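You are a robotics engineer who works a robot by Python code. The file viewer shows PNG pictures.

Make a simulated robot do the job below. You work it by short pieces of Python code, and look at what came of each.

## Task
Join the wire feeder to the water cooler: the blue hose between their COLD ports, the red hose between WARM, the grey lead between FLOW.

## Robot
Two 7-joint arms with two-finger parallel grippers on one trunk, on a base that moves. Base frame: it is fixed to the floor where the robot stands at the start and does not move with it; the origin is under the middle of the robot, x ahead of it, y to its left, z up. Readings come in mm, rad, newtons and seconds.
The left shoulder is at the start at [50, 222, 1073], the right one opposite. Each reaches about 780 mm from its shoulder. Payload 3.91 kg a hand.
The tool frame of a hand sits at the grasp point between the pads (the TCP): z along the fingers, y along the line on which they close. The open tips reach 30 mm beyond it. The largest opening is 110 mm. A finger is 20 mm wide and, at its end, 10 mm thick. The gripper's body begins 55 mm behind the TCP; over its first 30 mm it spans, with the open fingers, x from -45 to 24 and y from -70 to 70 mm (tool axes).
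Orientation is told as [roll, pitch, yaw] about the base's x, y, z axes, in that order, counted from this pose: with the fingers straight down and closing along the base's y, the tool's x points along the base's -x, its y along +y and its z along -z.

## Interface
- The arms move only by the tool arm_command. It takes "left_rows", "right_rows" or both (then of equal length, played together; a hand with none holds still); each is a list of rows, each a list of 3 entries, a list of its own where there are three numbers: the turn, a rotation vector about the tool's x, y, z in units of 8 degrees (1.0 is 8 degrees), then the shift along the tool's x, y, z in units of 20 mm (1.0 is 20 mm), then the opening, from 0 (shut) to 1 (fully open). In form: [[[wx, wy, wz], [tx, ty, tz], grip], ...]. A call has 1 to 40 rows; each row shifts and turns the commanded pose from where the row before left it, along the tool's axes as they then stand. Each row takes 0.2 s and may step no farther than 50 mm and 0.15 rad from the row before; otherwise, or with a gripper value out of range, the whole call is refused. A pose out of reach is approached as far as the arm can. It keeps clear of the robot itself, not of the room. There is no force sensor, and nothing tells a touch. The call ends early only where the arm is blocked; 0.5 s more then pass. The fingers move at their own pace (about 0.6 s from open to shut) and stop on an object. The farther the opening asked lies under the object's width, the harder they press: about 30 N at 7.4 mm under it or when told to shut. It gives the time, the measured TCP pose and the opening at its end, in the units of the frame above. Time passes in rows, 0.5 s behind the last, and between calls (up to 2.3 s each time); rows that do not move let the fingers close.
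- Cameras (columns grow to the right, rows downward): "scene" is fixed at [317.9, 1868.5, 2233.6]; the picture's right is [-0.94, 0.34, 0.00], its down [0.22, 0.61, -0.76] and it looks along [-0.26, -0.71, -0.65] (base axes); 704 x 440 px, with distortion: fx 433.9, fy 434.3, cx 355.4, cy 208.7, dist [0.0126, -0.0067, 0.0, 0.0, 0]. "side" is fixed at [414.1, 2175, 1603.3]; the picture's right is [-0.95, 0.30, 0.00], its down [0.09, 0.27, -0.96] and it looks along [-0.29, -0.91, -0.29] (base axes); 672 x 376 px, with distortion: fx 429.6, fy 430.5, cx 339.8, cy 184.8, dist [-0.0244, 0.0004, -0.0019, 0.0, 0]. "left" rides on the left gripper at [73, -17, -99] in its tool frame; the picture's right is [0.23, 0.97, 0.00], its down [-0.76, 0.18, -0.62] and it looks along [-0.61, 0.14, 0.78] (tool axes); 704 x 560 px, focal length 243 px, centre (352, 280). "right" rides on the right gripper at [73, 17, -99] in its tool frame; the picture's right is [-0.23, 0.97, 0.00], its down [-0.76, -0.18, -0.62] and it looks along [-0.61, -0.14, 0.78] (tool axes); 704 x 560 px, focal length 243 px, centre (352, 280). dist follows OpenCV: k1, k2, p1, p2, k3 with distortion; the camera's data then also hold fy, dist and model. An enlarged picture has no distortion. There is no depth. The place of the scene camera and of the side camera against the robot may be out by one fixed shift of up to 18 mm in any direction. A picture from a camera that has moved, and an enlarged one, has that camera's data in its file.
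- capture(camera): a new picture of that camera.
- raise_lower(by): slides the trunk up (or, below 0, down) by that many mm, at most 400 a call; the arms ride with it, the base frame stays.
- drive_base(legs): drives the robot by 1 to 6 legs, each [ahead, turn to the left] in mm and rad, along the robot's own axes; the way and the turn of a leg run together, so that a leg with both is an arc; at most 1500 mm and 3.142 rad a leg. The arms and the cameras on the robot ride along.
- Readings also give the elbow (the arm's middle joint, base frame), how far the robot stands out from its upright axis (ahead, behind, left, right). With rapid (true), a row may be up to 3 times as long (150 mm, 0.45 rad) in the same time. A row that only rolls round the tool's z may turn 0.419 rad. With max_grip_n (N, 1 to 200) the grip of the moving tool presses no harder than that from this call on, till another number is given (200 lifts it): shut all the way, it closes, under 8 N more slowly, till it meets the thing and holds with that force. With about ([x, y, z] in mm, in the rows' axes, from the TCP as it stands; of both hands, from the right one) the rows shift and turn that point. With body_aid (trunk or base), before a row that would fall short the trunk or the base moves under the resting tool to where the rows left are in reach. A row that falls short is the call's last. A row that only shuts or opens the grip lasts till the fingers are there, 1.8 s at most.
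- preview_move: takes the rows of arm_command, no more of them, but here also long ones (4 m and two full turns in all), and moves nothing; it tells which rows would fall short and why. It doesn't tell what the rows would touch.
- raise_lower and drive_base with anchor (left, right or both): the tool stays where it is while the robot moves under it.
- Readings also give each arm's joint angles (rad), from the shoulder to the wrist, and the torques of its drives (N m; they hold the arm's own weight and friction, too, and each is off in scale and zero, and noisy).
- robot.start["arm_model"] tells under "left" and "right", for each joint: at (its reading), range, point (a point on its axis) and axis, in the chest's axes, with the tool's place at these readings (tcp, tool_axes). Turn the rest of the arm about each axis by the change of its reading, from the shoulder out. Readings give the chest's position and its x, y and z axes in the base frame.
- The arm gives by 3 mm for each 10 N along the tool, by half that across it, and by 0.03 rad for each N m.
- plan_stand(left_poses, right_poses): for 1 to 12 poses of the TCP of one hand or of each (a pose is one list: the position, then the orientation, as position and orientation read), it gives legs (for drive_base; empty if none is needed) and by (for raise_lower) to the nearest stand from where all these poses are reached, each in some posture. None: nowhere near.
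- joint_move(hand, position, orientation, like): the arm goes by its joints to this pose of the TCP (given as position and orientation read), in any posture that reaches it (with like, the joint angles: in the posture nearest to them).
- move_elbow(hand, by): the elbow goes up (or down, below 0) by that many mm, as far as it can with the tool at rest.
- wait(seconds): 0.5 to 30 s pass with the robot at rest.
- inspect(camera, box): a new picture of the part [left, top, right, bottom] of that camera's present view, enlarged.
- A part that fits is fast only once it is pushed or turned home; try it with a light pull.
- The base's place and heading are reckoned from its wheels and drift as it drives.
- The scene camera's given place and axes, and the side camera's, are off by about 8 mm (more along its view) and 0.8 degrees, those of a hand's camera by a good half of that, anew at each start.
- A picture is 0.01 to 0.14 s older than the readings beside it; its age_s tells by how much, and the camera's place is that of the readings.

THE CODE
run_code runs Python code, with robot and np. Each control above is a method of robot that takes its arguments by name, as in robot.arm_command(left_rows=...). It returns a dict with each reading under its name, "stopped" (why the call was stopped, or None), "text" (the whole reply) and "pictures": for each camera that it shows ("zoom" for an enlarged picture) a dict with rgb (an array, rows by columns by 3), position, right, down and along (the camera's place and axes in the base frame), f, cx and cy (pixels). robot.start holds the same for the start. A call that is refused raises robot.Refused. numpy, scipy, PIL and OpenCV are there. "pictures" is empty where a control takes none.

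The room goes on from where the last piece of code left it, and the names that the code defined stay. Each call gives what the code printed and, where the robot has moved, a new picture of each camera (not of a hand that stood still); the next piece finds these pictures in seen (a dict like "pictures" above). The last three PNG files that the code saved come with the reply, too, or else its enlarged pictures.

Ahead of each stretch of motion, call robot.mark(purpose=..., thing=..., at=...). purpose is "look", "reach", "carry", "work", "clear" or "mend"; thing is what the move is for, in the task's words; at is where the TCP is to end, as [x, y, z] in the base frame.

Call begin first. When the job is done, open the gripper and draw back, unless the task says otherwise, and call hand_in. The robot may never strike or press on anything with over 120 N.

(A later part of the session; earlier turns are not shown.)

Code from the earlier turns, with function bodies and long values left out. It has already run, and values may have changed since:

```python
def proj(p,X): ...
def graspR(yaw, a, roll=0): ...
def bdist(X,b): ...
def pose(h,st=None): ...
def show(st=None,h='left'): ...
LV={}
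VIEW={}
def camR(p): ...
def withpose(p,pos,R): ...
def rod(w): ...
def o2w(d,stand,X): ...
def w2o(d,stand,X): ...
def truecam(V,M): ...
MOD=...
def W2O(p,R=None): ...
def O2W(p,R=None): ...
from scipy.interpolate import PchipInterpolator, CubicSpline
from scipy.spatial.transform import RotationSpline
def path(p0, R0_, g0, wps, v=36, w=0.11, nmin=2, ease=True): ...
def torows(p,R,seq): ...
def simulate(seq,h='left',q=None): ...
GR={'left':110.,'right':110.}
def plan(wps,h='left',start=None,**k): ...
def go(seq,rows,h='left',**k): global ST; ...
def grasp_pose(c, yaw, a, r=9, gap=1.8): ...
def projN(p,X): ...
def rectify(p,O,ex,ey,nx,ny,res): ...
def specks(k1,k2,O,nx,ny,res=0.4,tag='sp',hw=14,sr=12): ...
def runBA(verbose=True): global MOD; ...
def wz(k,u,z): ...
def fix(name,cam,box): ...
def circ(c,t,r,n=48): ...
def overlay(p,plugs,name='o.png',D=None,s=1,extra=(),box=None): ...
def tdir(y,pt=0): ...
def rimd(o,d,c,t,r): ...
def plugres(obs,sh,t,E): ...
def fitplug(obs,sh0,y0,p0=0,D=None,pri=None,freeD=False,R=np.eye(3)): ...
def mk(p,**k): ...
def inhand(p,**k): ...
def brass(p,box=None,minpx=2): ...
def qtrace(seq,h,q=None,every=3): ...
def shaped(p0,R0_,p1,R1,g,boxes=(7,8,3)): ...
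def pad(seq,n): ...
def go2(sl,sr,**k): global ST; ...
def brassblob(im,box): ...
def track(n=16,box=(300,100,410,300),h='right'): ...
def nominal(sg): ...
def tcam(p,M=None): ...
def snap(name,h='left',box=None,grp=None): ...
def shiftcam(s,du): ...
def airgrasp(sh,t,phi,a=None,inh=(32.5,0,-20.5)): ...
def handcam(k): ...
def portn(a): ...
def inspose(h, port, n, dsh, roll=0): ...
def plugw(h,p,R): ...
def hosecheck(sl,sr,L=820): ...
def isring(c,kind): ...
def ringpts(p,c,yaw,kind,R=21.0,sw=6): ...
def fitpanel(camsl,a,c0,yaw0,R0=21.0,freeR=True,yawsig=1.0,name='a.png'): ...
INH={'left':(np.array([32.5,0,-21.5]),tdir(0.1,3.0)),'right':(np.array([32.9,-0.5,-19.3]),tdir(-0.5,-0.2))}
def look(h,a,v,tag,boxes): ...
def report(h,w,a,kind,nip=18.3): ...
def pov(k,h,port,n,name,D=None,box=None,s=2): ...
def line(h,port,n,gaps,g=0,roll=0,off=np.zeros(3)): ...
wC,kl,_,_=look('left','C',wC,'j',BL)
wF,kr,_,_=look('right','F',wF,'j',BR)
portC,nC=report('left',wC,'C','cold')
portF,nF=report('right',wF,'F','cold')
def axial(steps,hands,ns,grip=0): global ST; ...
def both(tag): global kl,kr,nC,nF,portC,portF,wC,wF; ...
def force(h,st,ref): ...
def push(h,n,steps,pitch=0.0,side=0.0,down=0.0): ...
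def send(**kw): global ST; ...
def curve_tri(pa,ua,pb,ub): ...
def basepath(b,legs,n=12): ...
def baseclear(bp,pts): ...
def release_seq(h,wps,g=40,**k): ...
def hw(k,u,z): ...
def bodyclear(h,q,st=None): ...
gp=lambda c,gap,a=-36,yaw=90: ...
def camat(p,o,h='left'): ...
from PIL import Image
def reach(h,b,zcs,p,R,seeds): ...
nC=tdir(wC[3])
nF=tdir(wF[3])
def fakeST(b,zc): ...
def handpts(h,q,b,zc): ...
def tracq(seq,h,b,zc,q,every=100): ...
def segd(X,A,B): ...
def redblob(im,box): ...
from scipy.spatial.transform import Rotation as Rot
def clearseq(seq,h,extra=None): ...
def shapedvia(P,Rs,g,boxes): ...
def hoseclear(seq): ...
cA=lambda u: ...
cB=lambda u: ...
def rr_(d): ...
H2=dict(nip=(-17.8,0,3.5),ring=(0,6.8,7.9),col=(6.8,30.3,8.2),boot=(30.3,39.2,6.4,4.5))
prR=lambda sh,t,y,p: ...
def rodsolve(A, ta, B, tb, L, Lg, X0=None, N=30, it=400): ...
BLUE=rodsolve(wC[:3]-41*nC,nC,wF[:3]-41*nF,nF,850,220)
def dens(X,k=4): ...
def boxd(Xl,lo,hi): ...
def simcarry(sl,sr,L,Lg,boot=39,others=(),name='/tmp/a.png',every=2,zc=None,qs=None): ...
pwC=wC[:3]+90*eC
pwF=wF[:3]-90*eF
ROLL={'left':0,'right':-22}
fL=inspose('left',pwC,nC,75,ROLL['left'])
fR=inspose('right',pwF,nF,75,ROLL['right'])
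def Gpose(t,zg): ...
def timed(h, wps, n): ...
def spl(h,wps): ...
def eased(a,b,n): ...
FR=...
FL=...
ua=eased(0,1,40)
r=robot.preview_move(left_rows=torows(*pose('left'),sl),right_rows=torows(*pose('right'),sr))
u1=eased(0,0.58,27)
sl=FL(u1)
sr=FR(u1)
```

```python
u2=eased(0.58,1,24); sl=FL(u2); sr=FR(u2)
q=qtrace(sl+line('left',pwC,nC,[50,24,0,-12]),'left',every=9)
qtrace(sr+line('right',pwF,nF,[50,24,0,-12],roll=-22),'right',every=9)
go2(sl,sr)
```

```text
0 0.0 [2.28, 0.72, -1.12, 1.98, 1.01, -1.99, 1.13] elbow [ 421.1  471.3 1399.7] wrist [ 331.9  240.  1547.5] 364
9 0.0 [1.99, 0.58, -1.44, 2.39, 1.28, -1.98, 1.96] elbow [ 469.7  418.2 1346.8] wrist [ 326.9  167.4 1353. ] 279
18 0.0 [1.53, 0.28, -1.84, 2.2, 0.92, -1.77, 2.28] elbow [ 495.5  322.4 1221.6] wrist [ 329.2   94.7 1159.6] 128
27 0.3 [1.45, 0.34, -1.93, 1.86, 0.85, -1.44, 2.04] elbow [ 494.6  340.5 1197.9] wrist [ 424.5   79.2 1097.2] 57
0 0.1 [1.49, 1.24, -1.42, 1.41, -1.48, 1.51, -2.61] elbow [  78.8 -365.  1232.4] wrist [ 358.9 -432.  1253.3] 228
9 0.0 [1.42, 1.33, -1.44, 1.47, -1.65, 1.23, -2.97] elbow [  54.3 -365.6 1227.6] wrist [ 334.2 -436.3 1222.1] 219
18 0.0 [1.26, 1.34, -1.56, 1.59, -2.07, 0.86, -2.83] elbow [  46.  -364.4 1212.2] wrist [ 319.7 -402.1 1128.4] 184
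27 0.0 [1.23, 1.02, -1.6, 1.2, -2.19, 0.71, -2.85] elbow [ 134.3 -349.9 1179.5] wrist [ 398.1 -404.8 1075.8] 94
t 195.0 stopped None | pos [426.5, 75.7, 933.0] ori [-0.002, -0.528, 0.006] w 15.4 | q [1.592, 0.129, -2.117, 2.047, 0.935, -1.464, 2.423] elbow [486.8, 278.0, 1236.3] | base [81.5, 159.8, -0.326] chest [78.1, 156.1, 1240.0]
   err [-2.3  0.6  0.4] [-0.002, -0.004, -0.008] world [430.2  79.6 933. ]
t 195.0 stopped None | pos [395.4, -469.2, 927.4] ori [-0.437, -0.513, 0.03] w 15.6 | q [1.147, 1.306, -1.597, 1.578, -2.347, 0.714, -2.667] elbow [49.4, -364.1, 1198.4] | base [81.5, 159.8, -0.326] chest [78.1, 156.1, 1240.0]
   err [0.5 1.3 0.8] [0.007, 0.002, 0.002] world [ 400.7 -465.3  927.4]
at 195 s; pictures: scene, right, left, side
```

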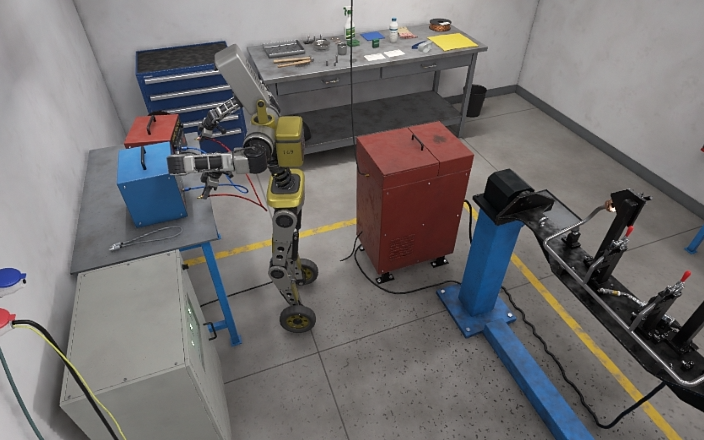

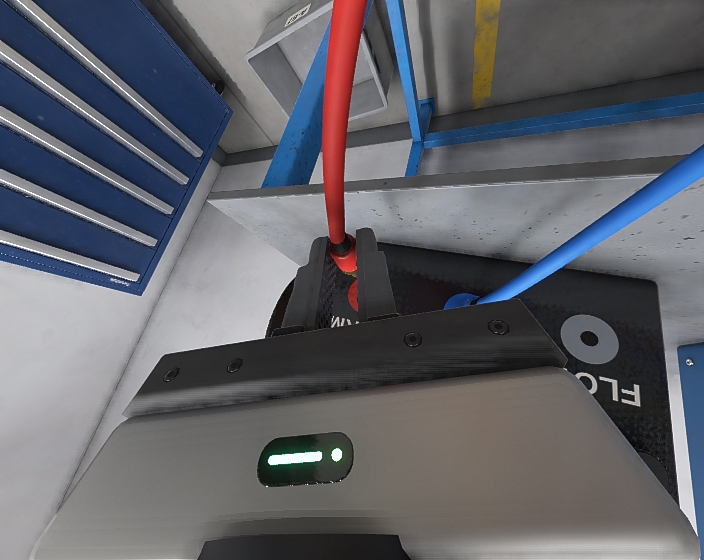

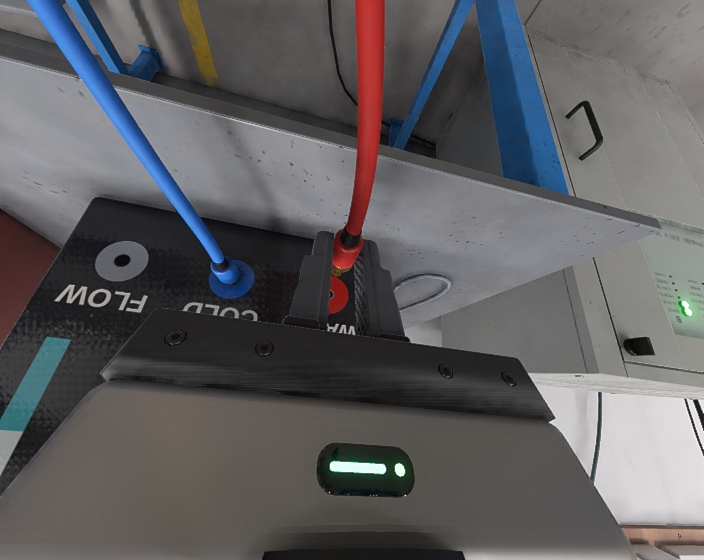

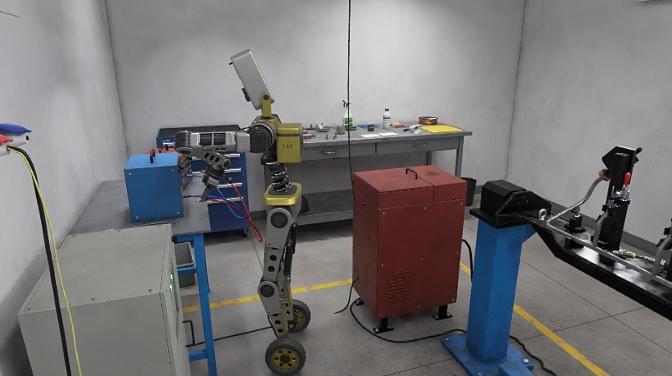

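```python
BL=[[62,213,182,309],[172,225,292,321],[280,225,400,321]]; BR=[[530,290,650,386],[405,255,525,351],[290,225,410,321]]
KIND='warm'; NIP=17.8; DCUR=H2
wC0,wF0=wC.copy(),wF.copy()
both('w')
```

```text
C cold [538.91, -8.06, 908.1] yaw 0.92 R 19.08 n [('flow', 72), ('cold', 37), ('warm', 32)] med 0.03
F cold [523.87, -404.31, 908.35] yaw -11.18 R 19.08 n [('flow', 72), ('cold', 21), ('warm', 17)] med 0.02
left tip - port (in, left, up) [-60.89, -0.94, 0.9] shoulder gap 78.69 angle [-0.5, 0.3]
right tip - port (in, left, up) [-59.15, -1.44, -0.07] shoulder gap 76.95 angle [0.1, -0.2]
at 198 s; pictures: a.png, b.png
```

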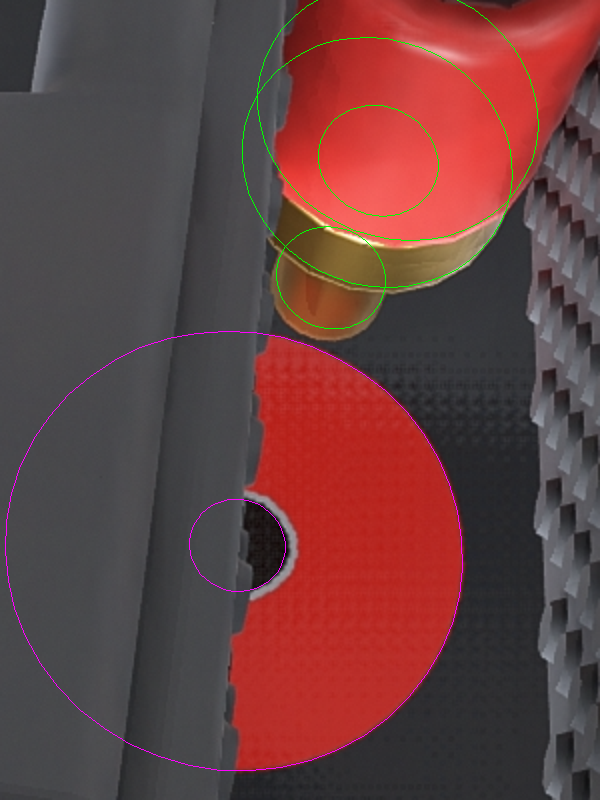

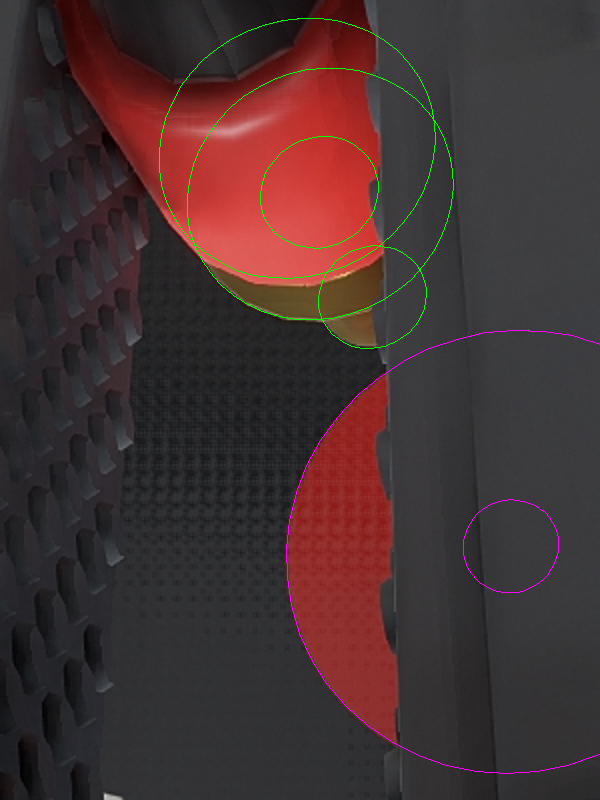

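```python
p4=snap('l_v4','left',box=[285,205,405,301]); Image.fromarray(p4['rgb']).save('/tmp/a.png')
pb4=fix('sd_v4','side',[170,175,240,214]); pa4=fix('sc_v4','scene',[172,172,242,216])
s_,t_,_=plugw('left',*O2W(*pose('left')))
overlay(pb4,[(s_,t_)],'/tmp/b.png',D=H2,s=3,box=(100,130,420,340),extra=[circ(portC,nC,19.08)]); overlay(pa4,[(s_,t_)],'/tmp/c.png',D=H2,s=3,box=(100,130,420,340),extra=[circ(portC,nC,19.08)])
```

```text
at 200 s; pictures: a.png, b.png, c.png
```

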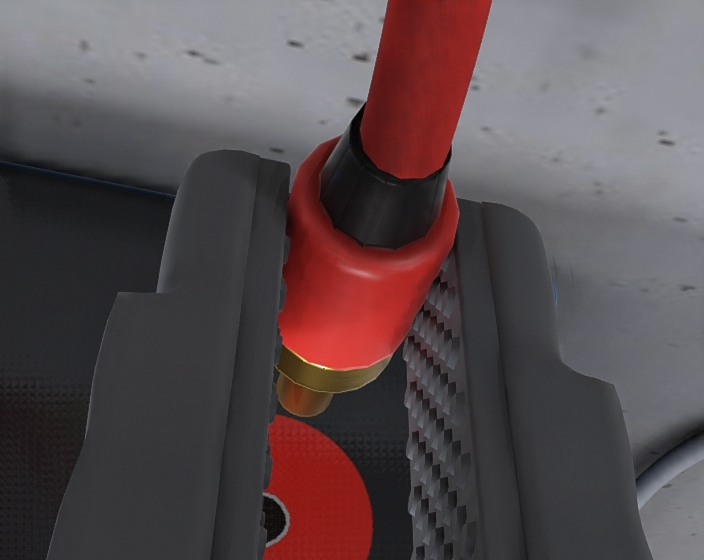

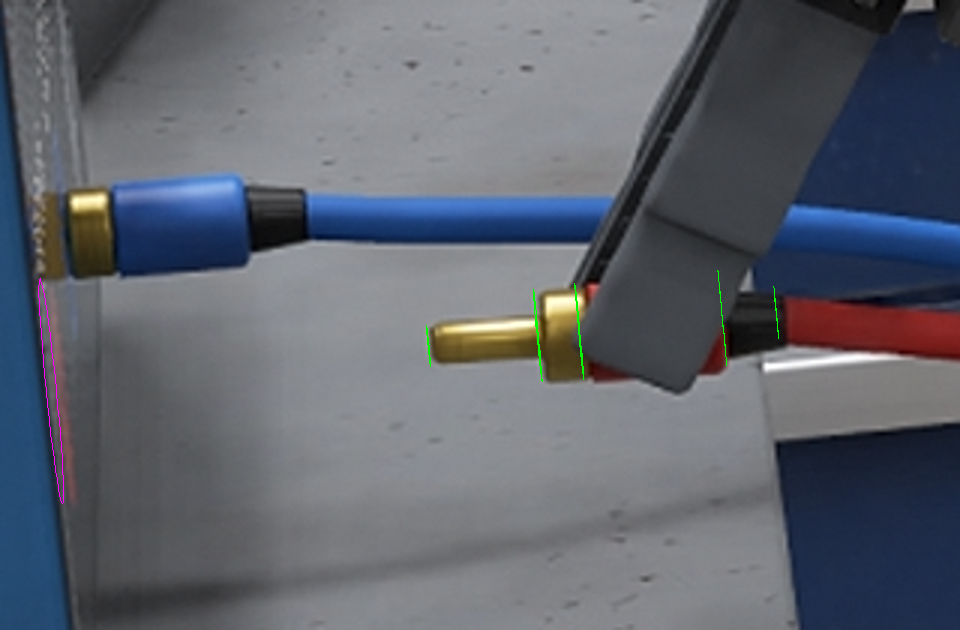

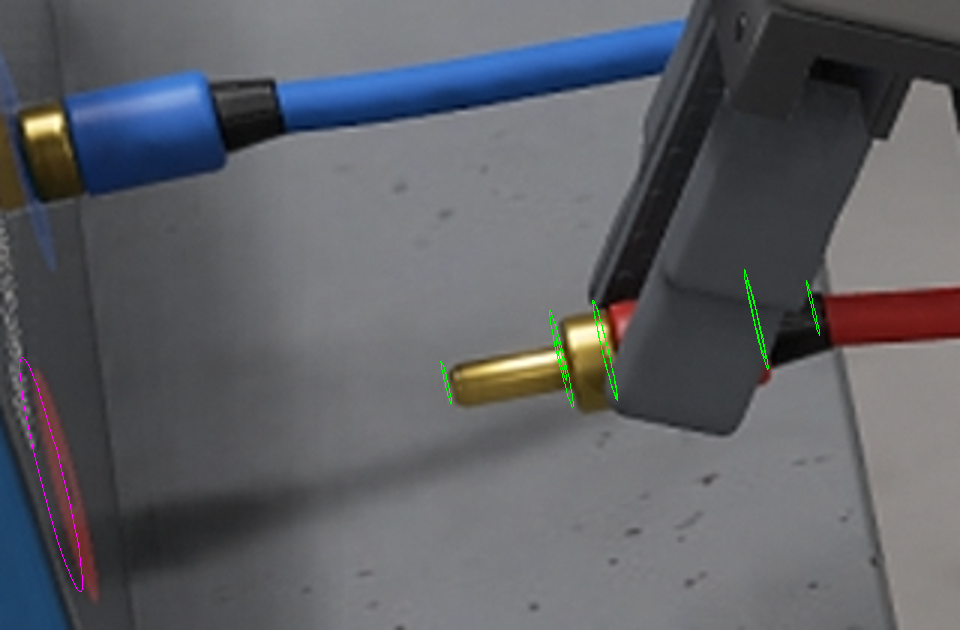

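```python
tcl,o,_=inhand(LV['l_v4'],s_col=[(445,262),(420,310),(402,342)],s_nip=[(277,390),(333,397)],f_nip=[(303,416.5),(320,412)],f_ring=[(330,393),(360,388),(300,384)],f_col=[(340,369.5),(305,362),(375,362)],r_boot=[(385,182),(415,184.5),(440,175),(352,133)],f_boot=[(365,246),(395,248),(335,227)])
shL,tL,_=fitplug(o,np.array([30,0,-23.]),0,0,D=H2,pri=lambda sh,t,y,p:[y/0.3,(sh[0]-29.8)/0.5]); INH['left']=(shL,tL)
portC,nC=report('left',wC,'C',KIND,NIP)
def approach(gapL,gapR,v=18,offs=None):
    S={}
    for h,port,n,g in (('left',portC,nC,gapL),('right',portF,nF,gapR)):
        p,R=pose(h); S[h]=path(p,R,0,[W2O(*inspose(h,port,n,g,ROLL[h]))+(0,)],v=v)
    return S['left'],S['right']
sl,sr=approach(23,23); print(len(sl),len(sr))
qtrace(sl+line('left',portC,nC,[0,-12]),'left',every=9)
robot.mark(purpose='carry',thing='red hose plugs to the WARM ports',at=[round(float(x)) for x in sl[-1][0]])
go2(sl,sr)
BL=[[0,150,140,262],[130,180,270,292],[280,215,400,311]]; BR=[[564,250,704,362],[430,215,570,327],[290,215,410,311]]
```

```text
shoulder [ 29.8   0.1 -23. ] tip [ 47.5   0.1 -22. ] yaw,pitch [0.1 3.2] res [ 0.2  0.1 -0.1 -0.1  0.   0.1 -0.1  0.1  0.  -0.  -0.1  0.2 -0.2  0.2  0.   0.1  0.2 -0.1 -0.3 -0.1] 
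left tip - port (in, left, up) [-60.42, -0.89, 1.46] shoulder gap 78.22 angle [-0.4, 1.5]
6 5
0 0.0 [1.6, 0.14, -2.12, 2.04, 0.94, -1.45, 2.41] elbow [ 489.2  282.6 1237.2] wrist [ 339.5   79.2 1097.3] 105
7 0.3 [1.64, 0.26, -2.13, 1.85, 0.98, -1.27, 2.14] elbow [ 495.7  318.8 1248.4] wrist [ 429.7   80.5 1099.4] 57
t 201.6 stopped None | pos [483.1, 77.9, 933.0] ori [0.007, -0.505, 0.009] w 15.4 | q [1.613, 0.229, -2.108, 1.93, 0.963, -1.351, 2.232] elbow [490.6, 305.5, 1242.9] | base [81.5, 159.7, -0.326] chest [78.2, 155.9, 1239.9]
   err [0.8 0.9 0.2] [0.006, -0.003, 0.001] world [486.8  82.  933. ]
t 201.6 stopped None | pos [445.7, -478.0, 927.7] ori [-0.447, -0.512, 0.03] w 15.6 | q [1.182, 1.136, -1.576, 1.37, -2.276, 0.733, -2.759] elbow [98.9, -359.5, 1184.6] | base [81.5, 159.7, -0.326] chest [78.2, 155.9, 1239.9]
   err [-2.8  0.2  0.5] [-0.002, 0.003, -0.004] world [ 451.  -474.   927.7]
at 202 s; pictures: scene, right, left, side
```

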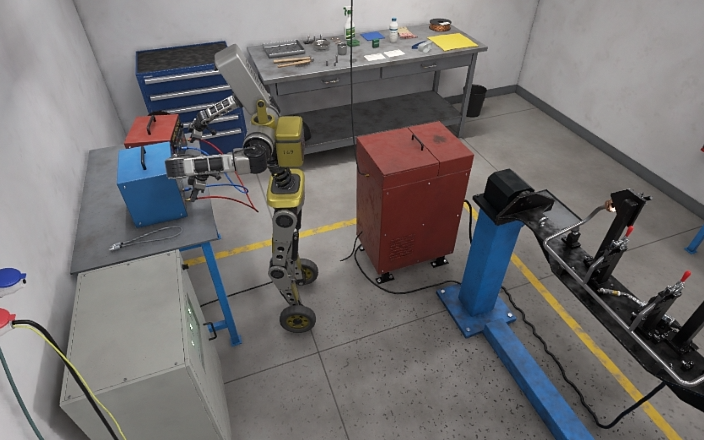

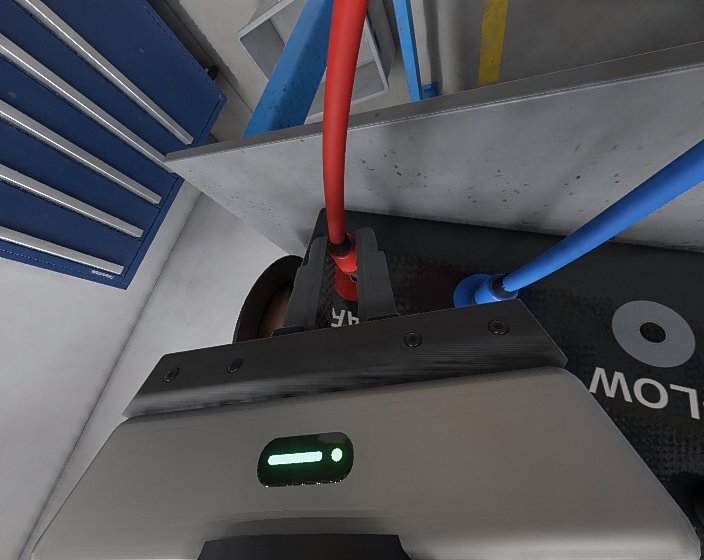

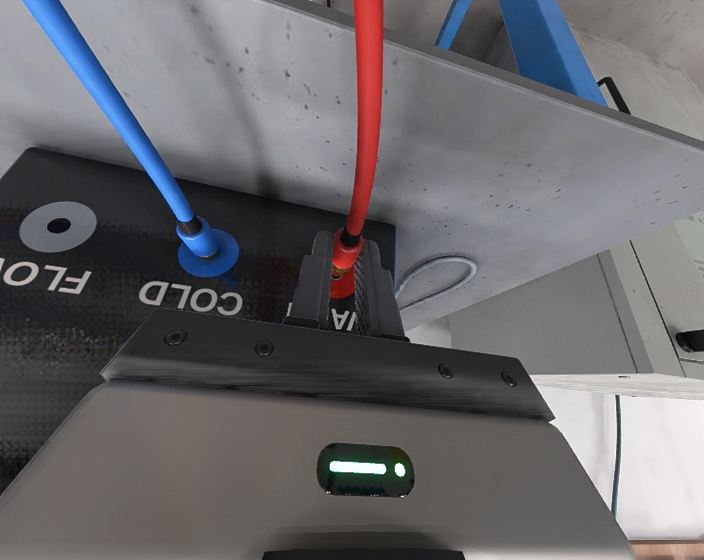

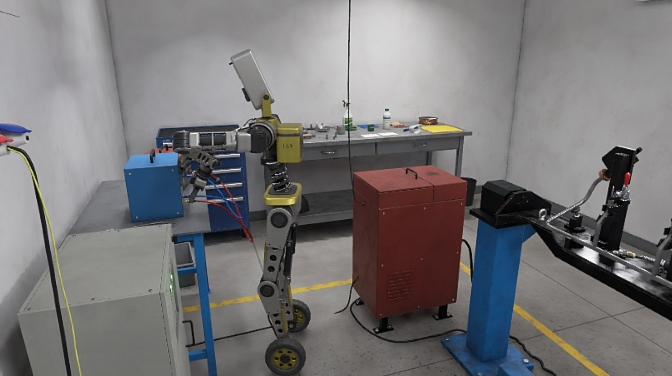

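```python
BL=[[0,170,140,282],[140,195,280,307],[280,215,400,311]]; BR=[[574,280,704,384],[420,240,550,344],[290,215,410,311]]
ST=robot.wait(seconds=0.5); show(h='left'); show(h='right')
both('x')
```

```text
t 204.7 stopped None | pos [482.9, 78.0, 932.9] ori [0.007, -0.505, 0.011] w 15.4 | q [1.613, 0.229, -2.108, 1.93, 0.963, -1.351, 2.232] elbow [490.3, 306.8, 1241.2] | base [81.5, 159.7, -0.326] chest [78.1, 156.0, 1239.9]
t 204.7 stopped None | pos [445.5, -478.0, 927.7] ori [-0.447, -0.512, 0.03] w 15.6 | q [1.18, 1.136, -1.576, 1.37, -2.276, 0.733, -2.759] elbow [98.9, -359.5, 1184.6] | base [81.5, 159.7, -0.326] chest [78.1, 156.0, 1239.9]
C cold [539.64, -7.05, 908.03] yaw 0.88 R 19.08 n [('flow', 72), ('cold', 61), ('warm', 13)] med 0.02
F cold [521.99, -404.9, 909.64] yaw -11.28 R 19.08 n [('flow', 65), ('cold', 28), ('warm', 21)] med 0.03
left tip - port (in, left, up) [-5.35, 0.29, 0.36] shoulder gap 23.15 angle [0.2, 0.2]
right tip - port (in, left, up) [-6.43, 0.31, -0.94] shoulder gap 24.23 angle [-0.1, -0.2]
at 206 s; pictures: scene, side, a.png, b.png
```

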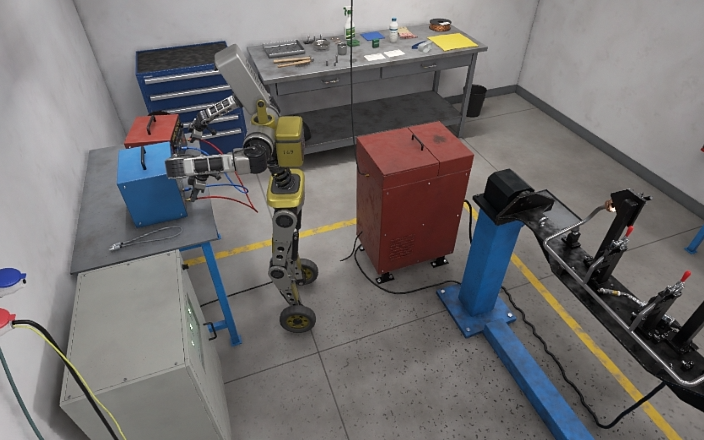

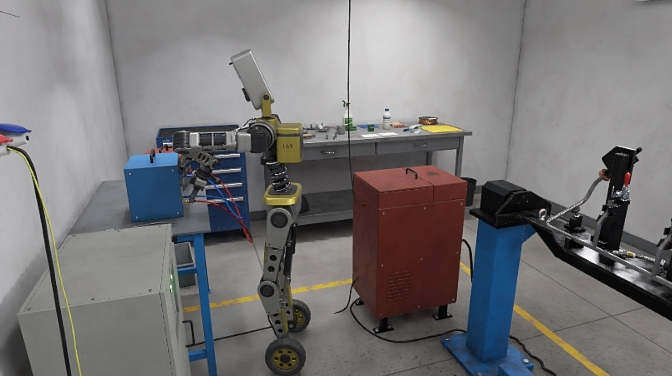

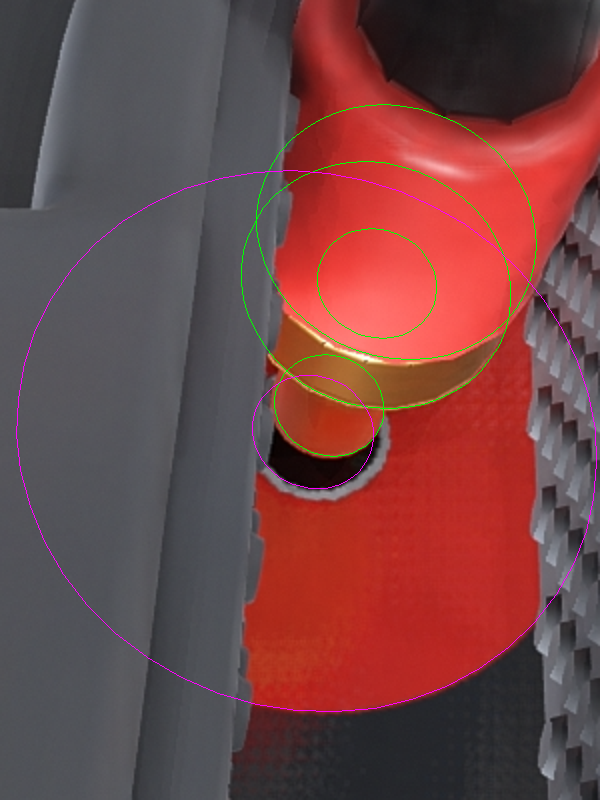

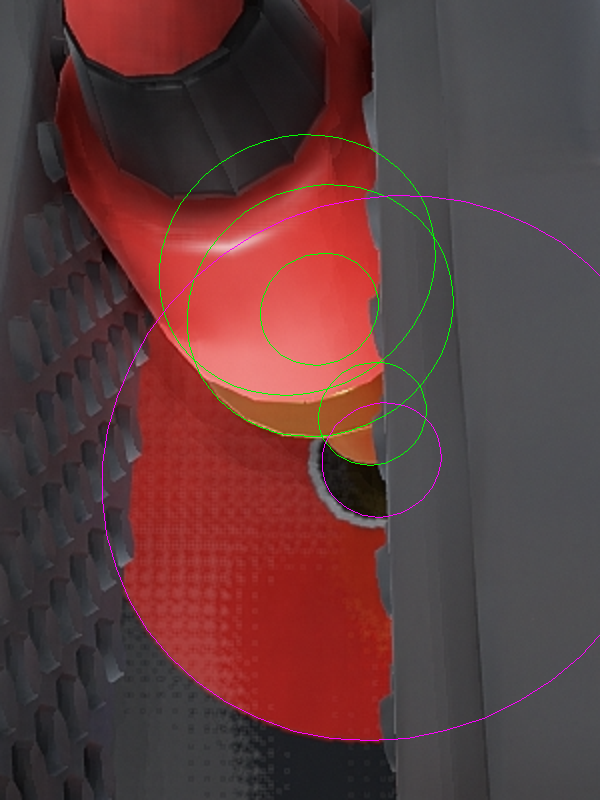

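```python
REF=dict(ST)
gaps=[21.5,19.5,17.5,15,12,9]
robot.mark(purpose='work',thing='red hose plugs into the WARM ports',at=[round(float(x),1) for x in line('left',portC,nC,[1])[0][0]])
go2(line('left',portC,nC,gaps),line('right',portF,nF,gaps,roll=-22))
both('y'); print(force('left',ST,REF),force('right',ST,REF))
```

```text
t 207.9 stopped None | pos [495.7, 77.1, 934.1] ori [0.001, -0.492, 0.017] w 15.4 | q [1.614, 0.246, -2.114, 1.892, 0.976, -1.309, 2.19] elbow [492.9, 312.2, 1247.0] | base [81.4, 159.8, -0.326] chest [76.8, 157.3, 1242.1]
   err [-1.4 -1.1  1.4] [0.001, 0.01, 0.006] world [499.4  81.2 934.1]
t 207.9 stopped None | pos [459.4, -481.6, 928.3] ori [-0.45, -0.52, 0.04] w 15.6 | q [1.183, 1.093, -1.573, 1.306, -2.258, 0.716, -2.787] elbow [112.8, -357.2, 1183.2] | base [81.4, 159.8, -0.326] chest [76.8, 157.3, 1242.1]
   err [-0.9 -0.1 -0.2] [-0.004, -0.005, 0.006] world [ 464.7 -477.6  928.3]
C cold [539.53, -8.13, 909.22] yaw 0.96 R 19.08 n [('flow', 55), ('cold', 62), ('warm', 18)] med 0.02
F cold [523.12, -405.29, 908.51] yaw -10.77 R 19.08 n [('flow', 47), ('cold', 34), ('warm', 17)] med 0.05
left tip - port (in, left, up) [7.37, 0.31, -0.24] shoulder gap 10.43 angle [0.3, -0.6]
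right tip - port (in, left, up) [6.14, 0.06, 1.22] shoulder gap 11.66 angle [-0.1, 0.3]
[ 3.8 -1.  -0.9] [ 5.9 -2.2 -0.9]
at 209 s; pictures: scene, right, left, side, a.png, b.png
```

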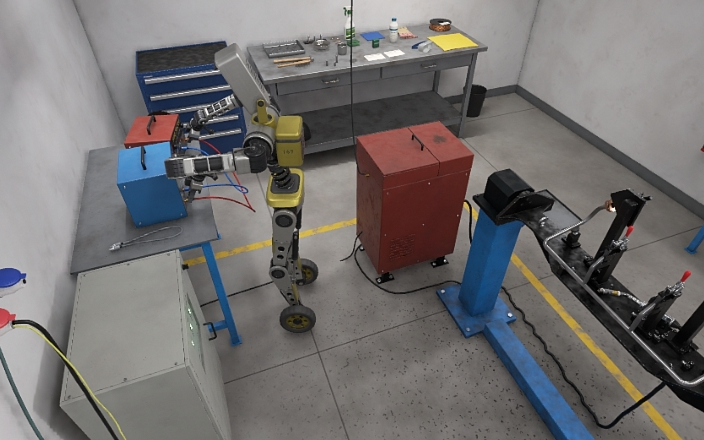

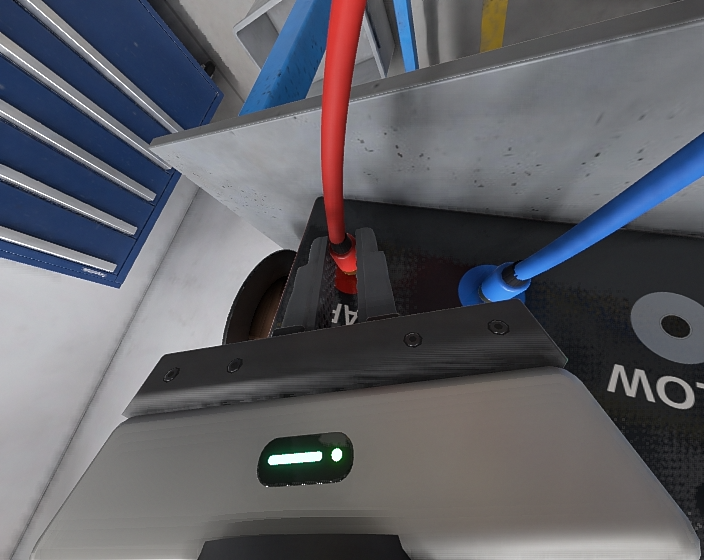

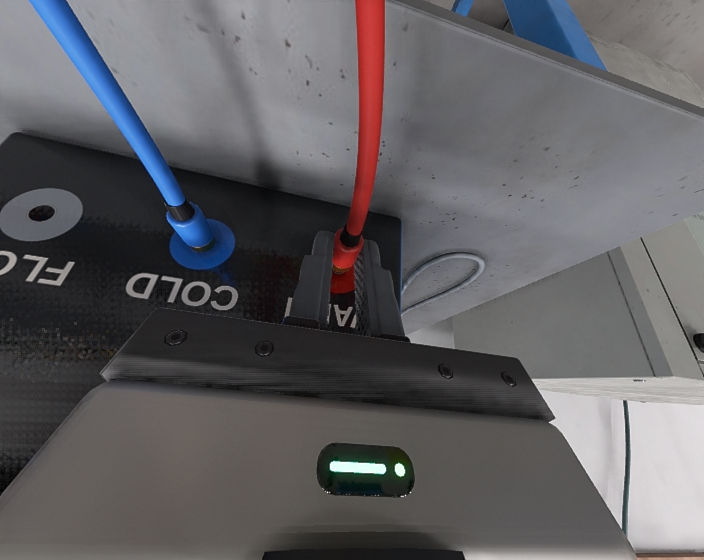

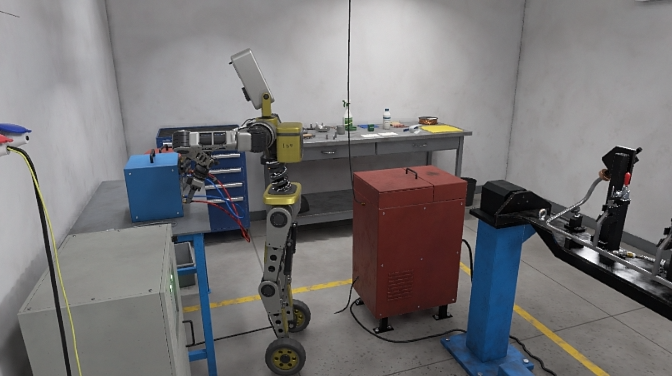

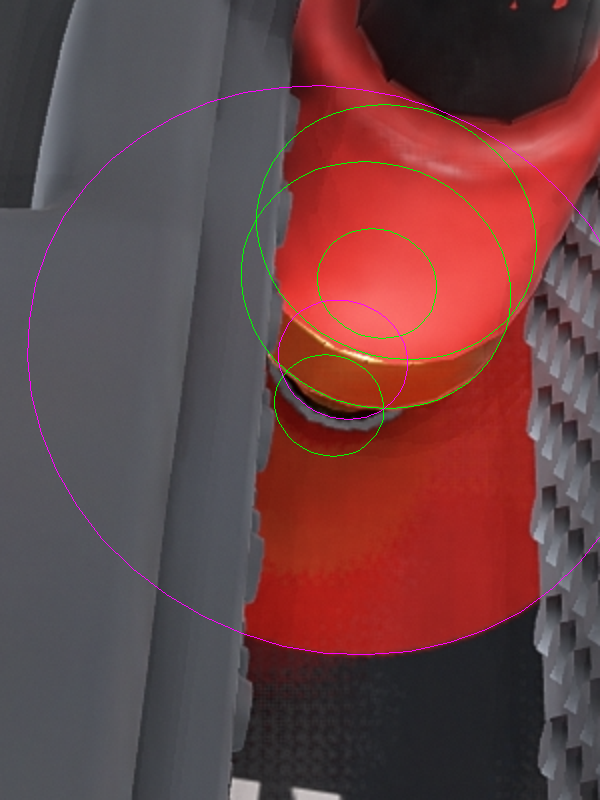

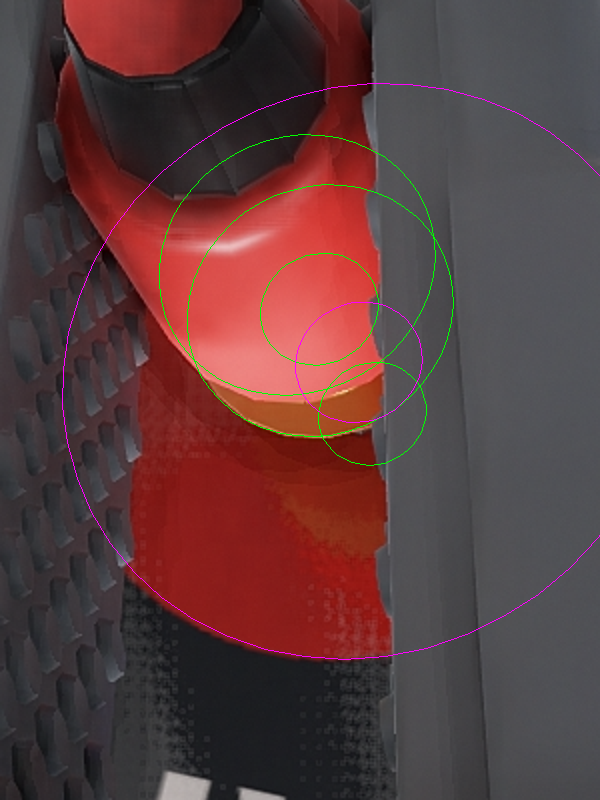

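```python
nF=tdir(-11.2); nC=tdir(0.9)
send(left_rows=push('left',nC,[4,4,4,4,3,2],pitch=0.05,side=0.03,down=-0.03),right_rows=push('right',nF,[4,4,4,4,3,2],pitch=0.05,down=-0.06))
BL=[[0,150,140,262],[130,185,270,297],[280,215,400,311]]; BR=[[574,270,704,374],[440,230,570,334],[290,215,410,311]]
def look(h,a,v,tag,boxes):
    ks=[]
    for i,b in enumerate(boxes): k='%s_%s%d'%(h[0],tag,i); snap(k,h,box=b); ks.append(k)
    w=fitpanel([handcam(k) for k in ks],a,v[:3],{'C':0.9,'F':-11.2}[a],R0=19.08,freeR=False,yawsig=0.2)
    s_,t_,_=plugw(h,*O2W(*pose(h)))
    return w,ks,s_,t_
both('z'); print(force('left',ST,REF),force('right',ST,REF))
```

```text
t 213.0 stopped None | pos [506.5, 78.7, 933.7] ori [-0.007, -0.485, 0.009] w 15.4 | q [1.613, 0.269, -2.11, 1.861, 0.984, -1.272, 2.136] elbow [492.9, 318.8, 1243.5] | base [81.2, 159.8, -0.328] chest [74.2, 157.8, 1242.5]
   left moved along 10.82 [10.8  1.6 -0.4] dF [16.3 -0.7  0.5] tq [13.63, 5.3, 4.62, -7.47, -3.54, -2.36, -0.13]
t 213.0 stopped None | pos [468.5, -481.8, 927.9] ori [-0.438, -0.511, 0.027] w 15.6 | q [1.194, 1.045, -1.571, 1.237, -2.211, 0.723, -2.834] elbow [123.4, -352.1, 1181.7] | base [81.2, 159.8, -0.328] chest [74.2, 157.8, 1242.5]
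   right moved along 8.97 [ 9.1 -0.2 -0.4] dF [ 22.8 -11.7   0.1] tq [20.59, -1.2, 12.13, -1.6, -1.96, -4.18, -0.01]
C cold [540.01, -7.22, 908.72] yaw 0.92 R 19.05 n [('flow', 47), ('cold', 56), ('warm', 12)] med 0.03
F cold [523.28, -403.94, 908.35] yaw -11.38 R 19.08 n [('flow', 40), ('cold', 39), ('warm', 13)] med 0.03
left tip - port (in, left, up) [17.45, 0.15, -0.46] shoulder gap 0.34 angle [-0.4, -1.0]
right tip - port (in, left, up) [15.9, 0.2, 0.35] shoulder gap 1.9 angle [0.1, -0.3]
[20.1 -1.7 -0.3] [ 28.8 -14.   -0.8]
at 213 s; pictures: scene, right, left, side, a.png, b.png
```

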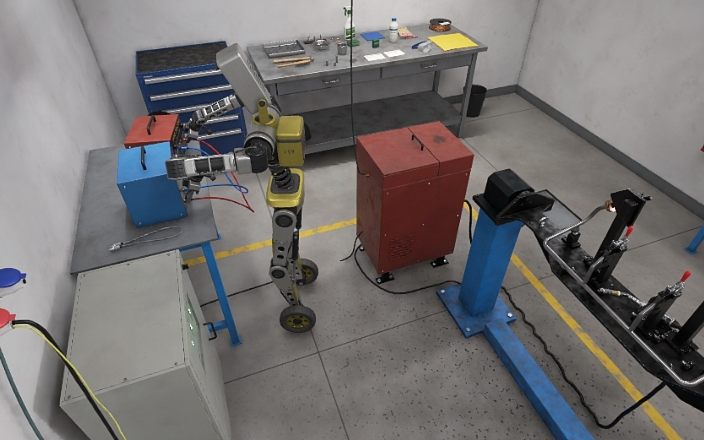

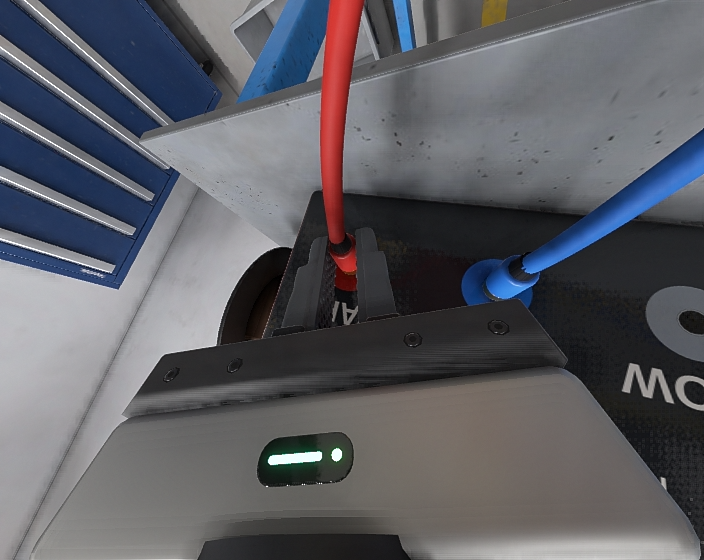

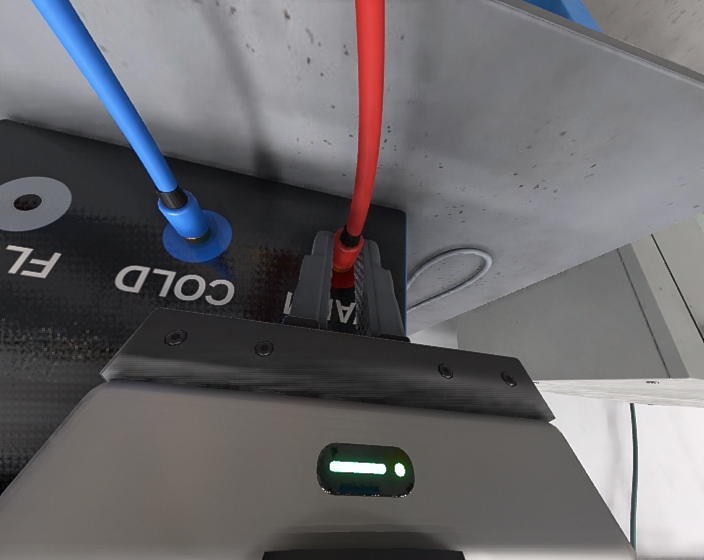

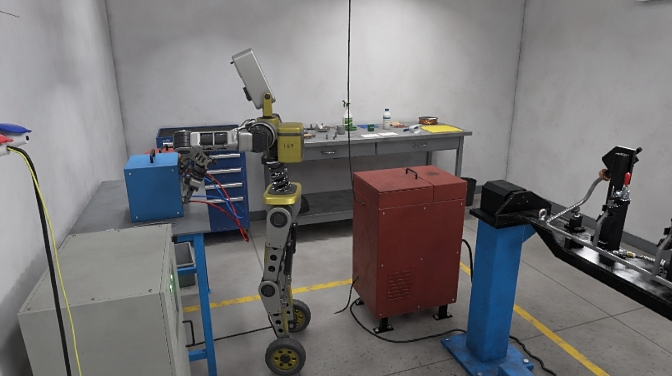

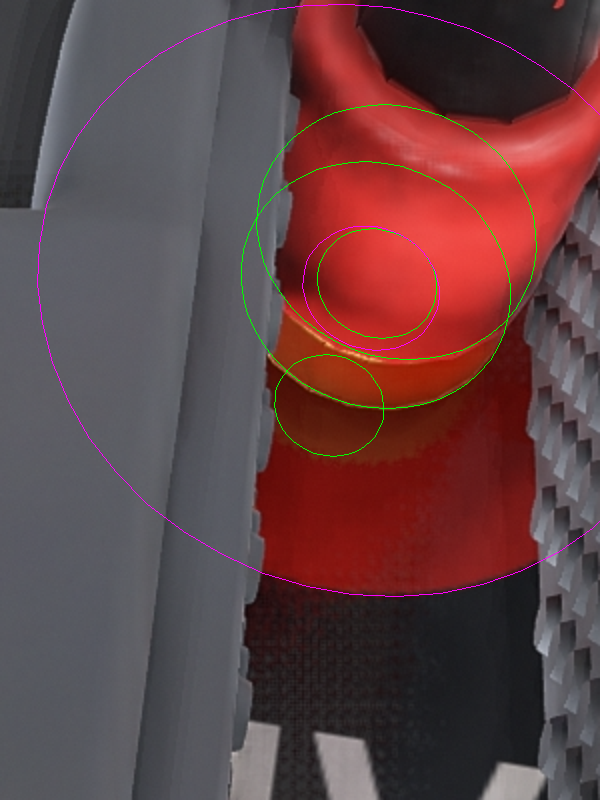

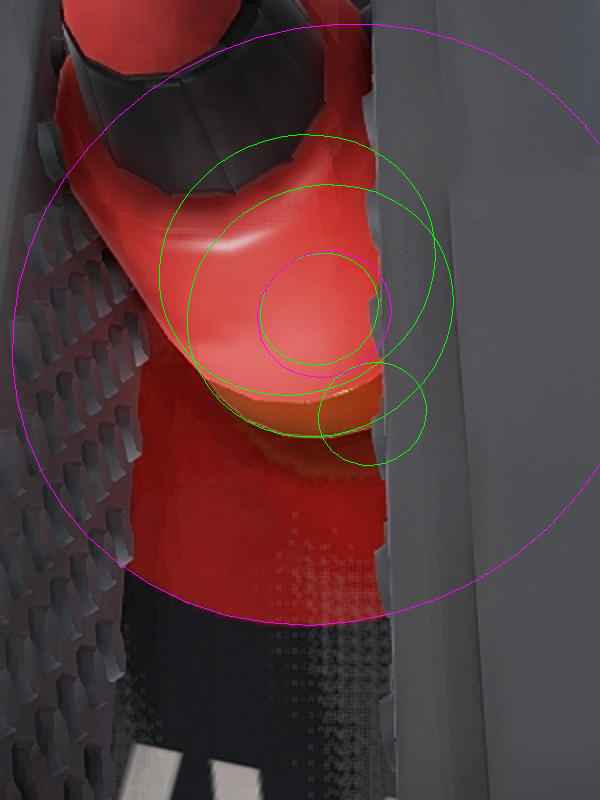

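```python
s0=fix('tmp','side',[150,140,240,220]); 
def zoomat(cam,X,w=60,name='/tmp/a.png',crop=None,s=3):
    p=truecam(VIEW['full_'+cam],MOD); u=proj(p,X); h=w*(0.625 if cam=='scene' else 0.56)
    z=fix('tmp',cam,[int(u[0]-w/2),int(u[1]-h/2),int(u[0]+w/2),int(u[1]+h/2)]); im=Image.fromarray(z['rgb'])
    if crop:
        c=proj(z,X); im=im.crop((int(c[0]-crop),int(c[1]-crop*0.7),int(c[0]+crop),int(c[1]+crop*0.7)))
    im.resize((im.width*s,im.height*s),Image.BICUBIC).save(name); return z
zoomat('side',portC-20*nC-[0,45,0],name='/tmp/a.png',crop=160); zoomat('scene',portF-20*nF+[0,45,0],name='/tmp/b.png',crop=160); zoomat('side',portF-20*nF+[0,45,0],name='/tmp/c.png',crop=160)
```

```text
at 213 s; pictures: a.png, b.png, c.png
```

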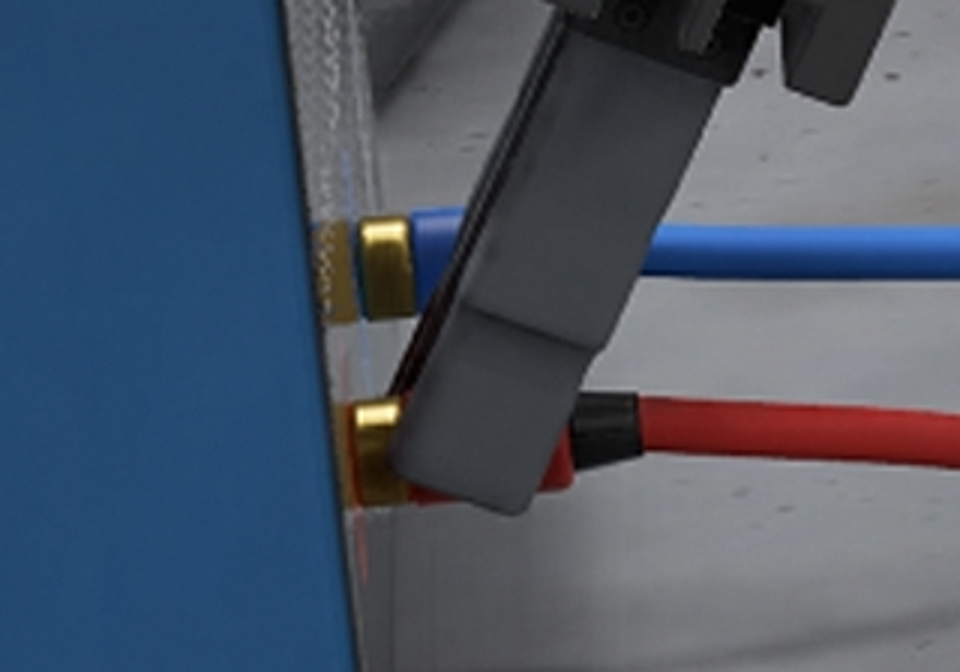

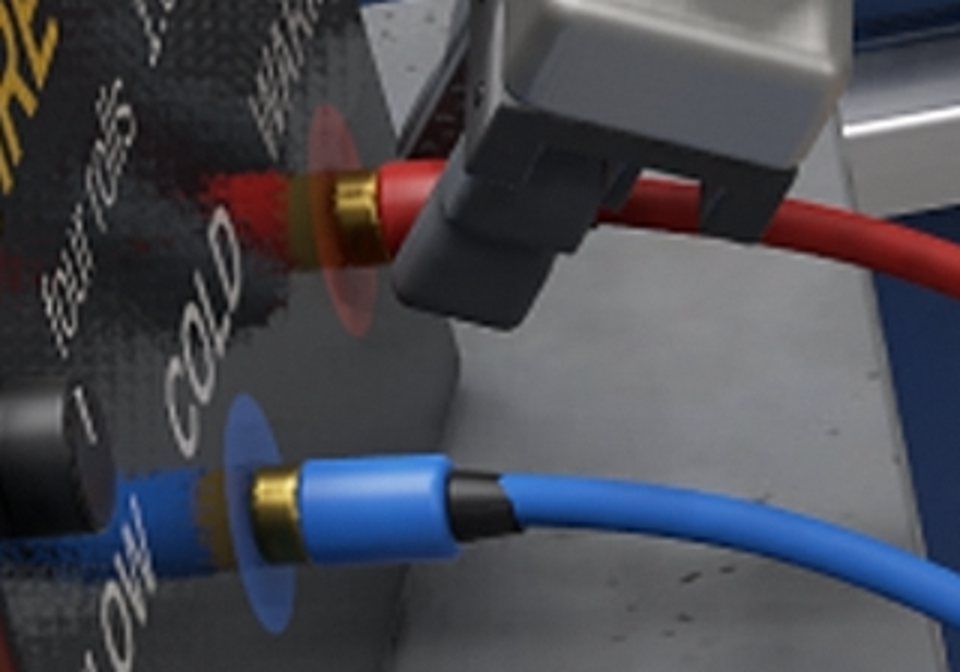

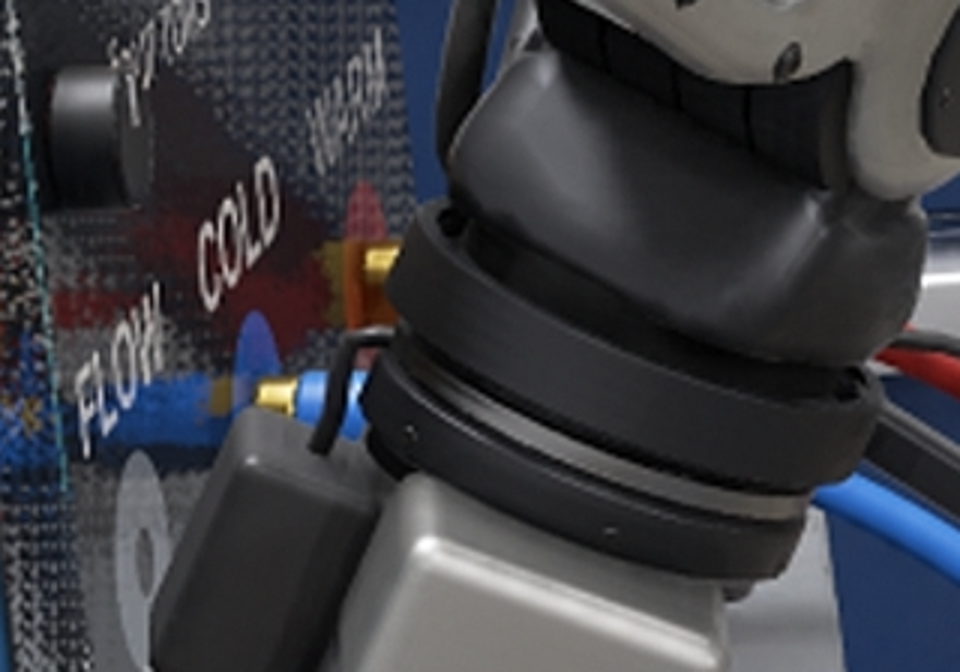

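```python
nF=tdir(-11.2); nC=tdir(0.9)
send(left_rows=push('left',nC,[-4,-5,-4,-2],pitch=0.05,side=0.03,down=-0.03),right_rows=push('right',nF,[-5,-5,-4.5,-2],pitch=0.05,down=-0.06))
both('aa'); print(force('left',ST,REF),force('right',ST,REF))
```

```text
t 214.2 stopped None | pos [506.1, 78.4, 933.2] ori [-0.003, -0.497, 0.015] w 15.4 | q [1.611, 0.264, -2.107, 1.88, 0.963, -1.302, 2.164] elbow [492.1, 316.1, 1246.2] | base [81.7, 159.7, -0.326] chest [78.8, 155.4, 1243.1]
   left moved along -0.4 [-0.4 -0.3 -0.5] dF [-22.5   2.4   4.1] tq [9.34, -0.66, 4.71, 0.6, -0.77, -0.64, 0.02]
t 214.2 stopped None | pos [468.3, -481.9, 927.7] ori [-0.44, -0.514, 0.033] w 15.6 | q [1.19, 1.07, -1.567, 1.272, -2.229, 0.721, -2.819] elbow [115.9, -354.9, 1183.6] | base [81.7, 159.7, -0.326] chest [78.8, 155.4, 1243.1]
   right moved along -0.18 [-0.2 -0.1 -0.2] dF [-25.8  11.5   4.9] tq [14.19, 4.51, 7.63, -0.72, -0.81, -0.75, -0.04]
C cold [540.41, -7.23, 908.5] yaw 1.0 R 19.08 n [('flow', 47), ('cold', 57), ('warm', 11)] med 0.02
F cold [523.27, -403.93, 908.24] yaw -11.26 R 19.08 n [('flow', 40), ('cold', 39), ('warm', 14)] med 0.03
left tip - port (in, left, up) [17.08, 0.3, -0.18] shoulder gap 0.72 angle [0.0, -0.3]
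right tip - port (in, left, up) [15.64, 0.25, 0.44] shoulder gap 2.16 angle [0.2, -0.1]
[-2.2  0.6  3.7] [ 2.7 -2.2  4.3]
at 214 s; pictures: scene, side, a.png, b.png
```

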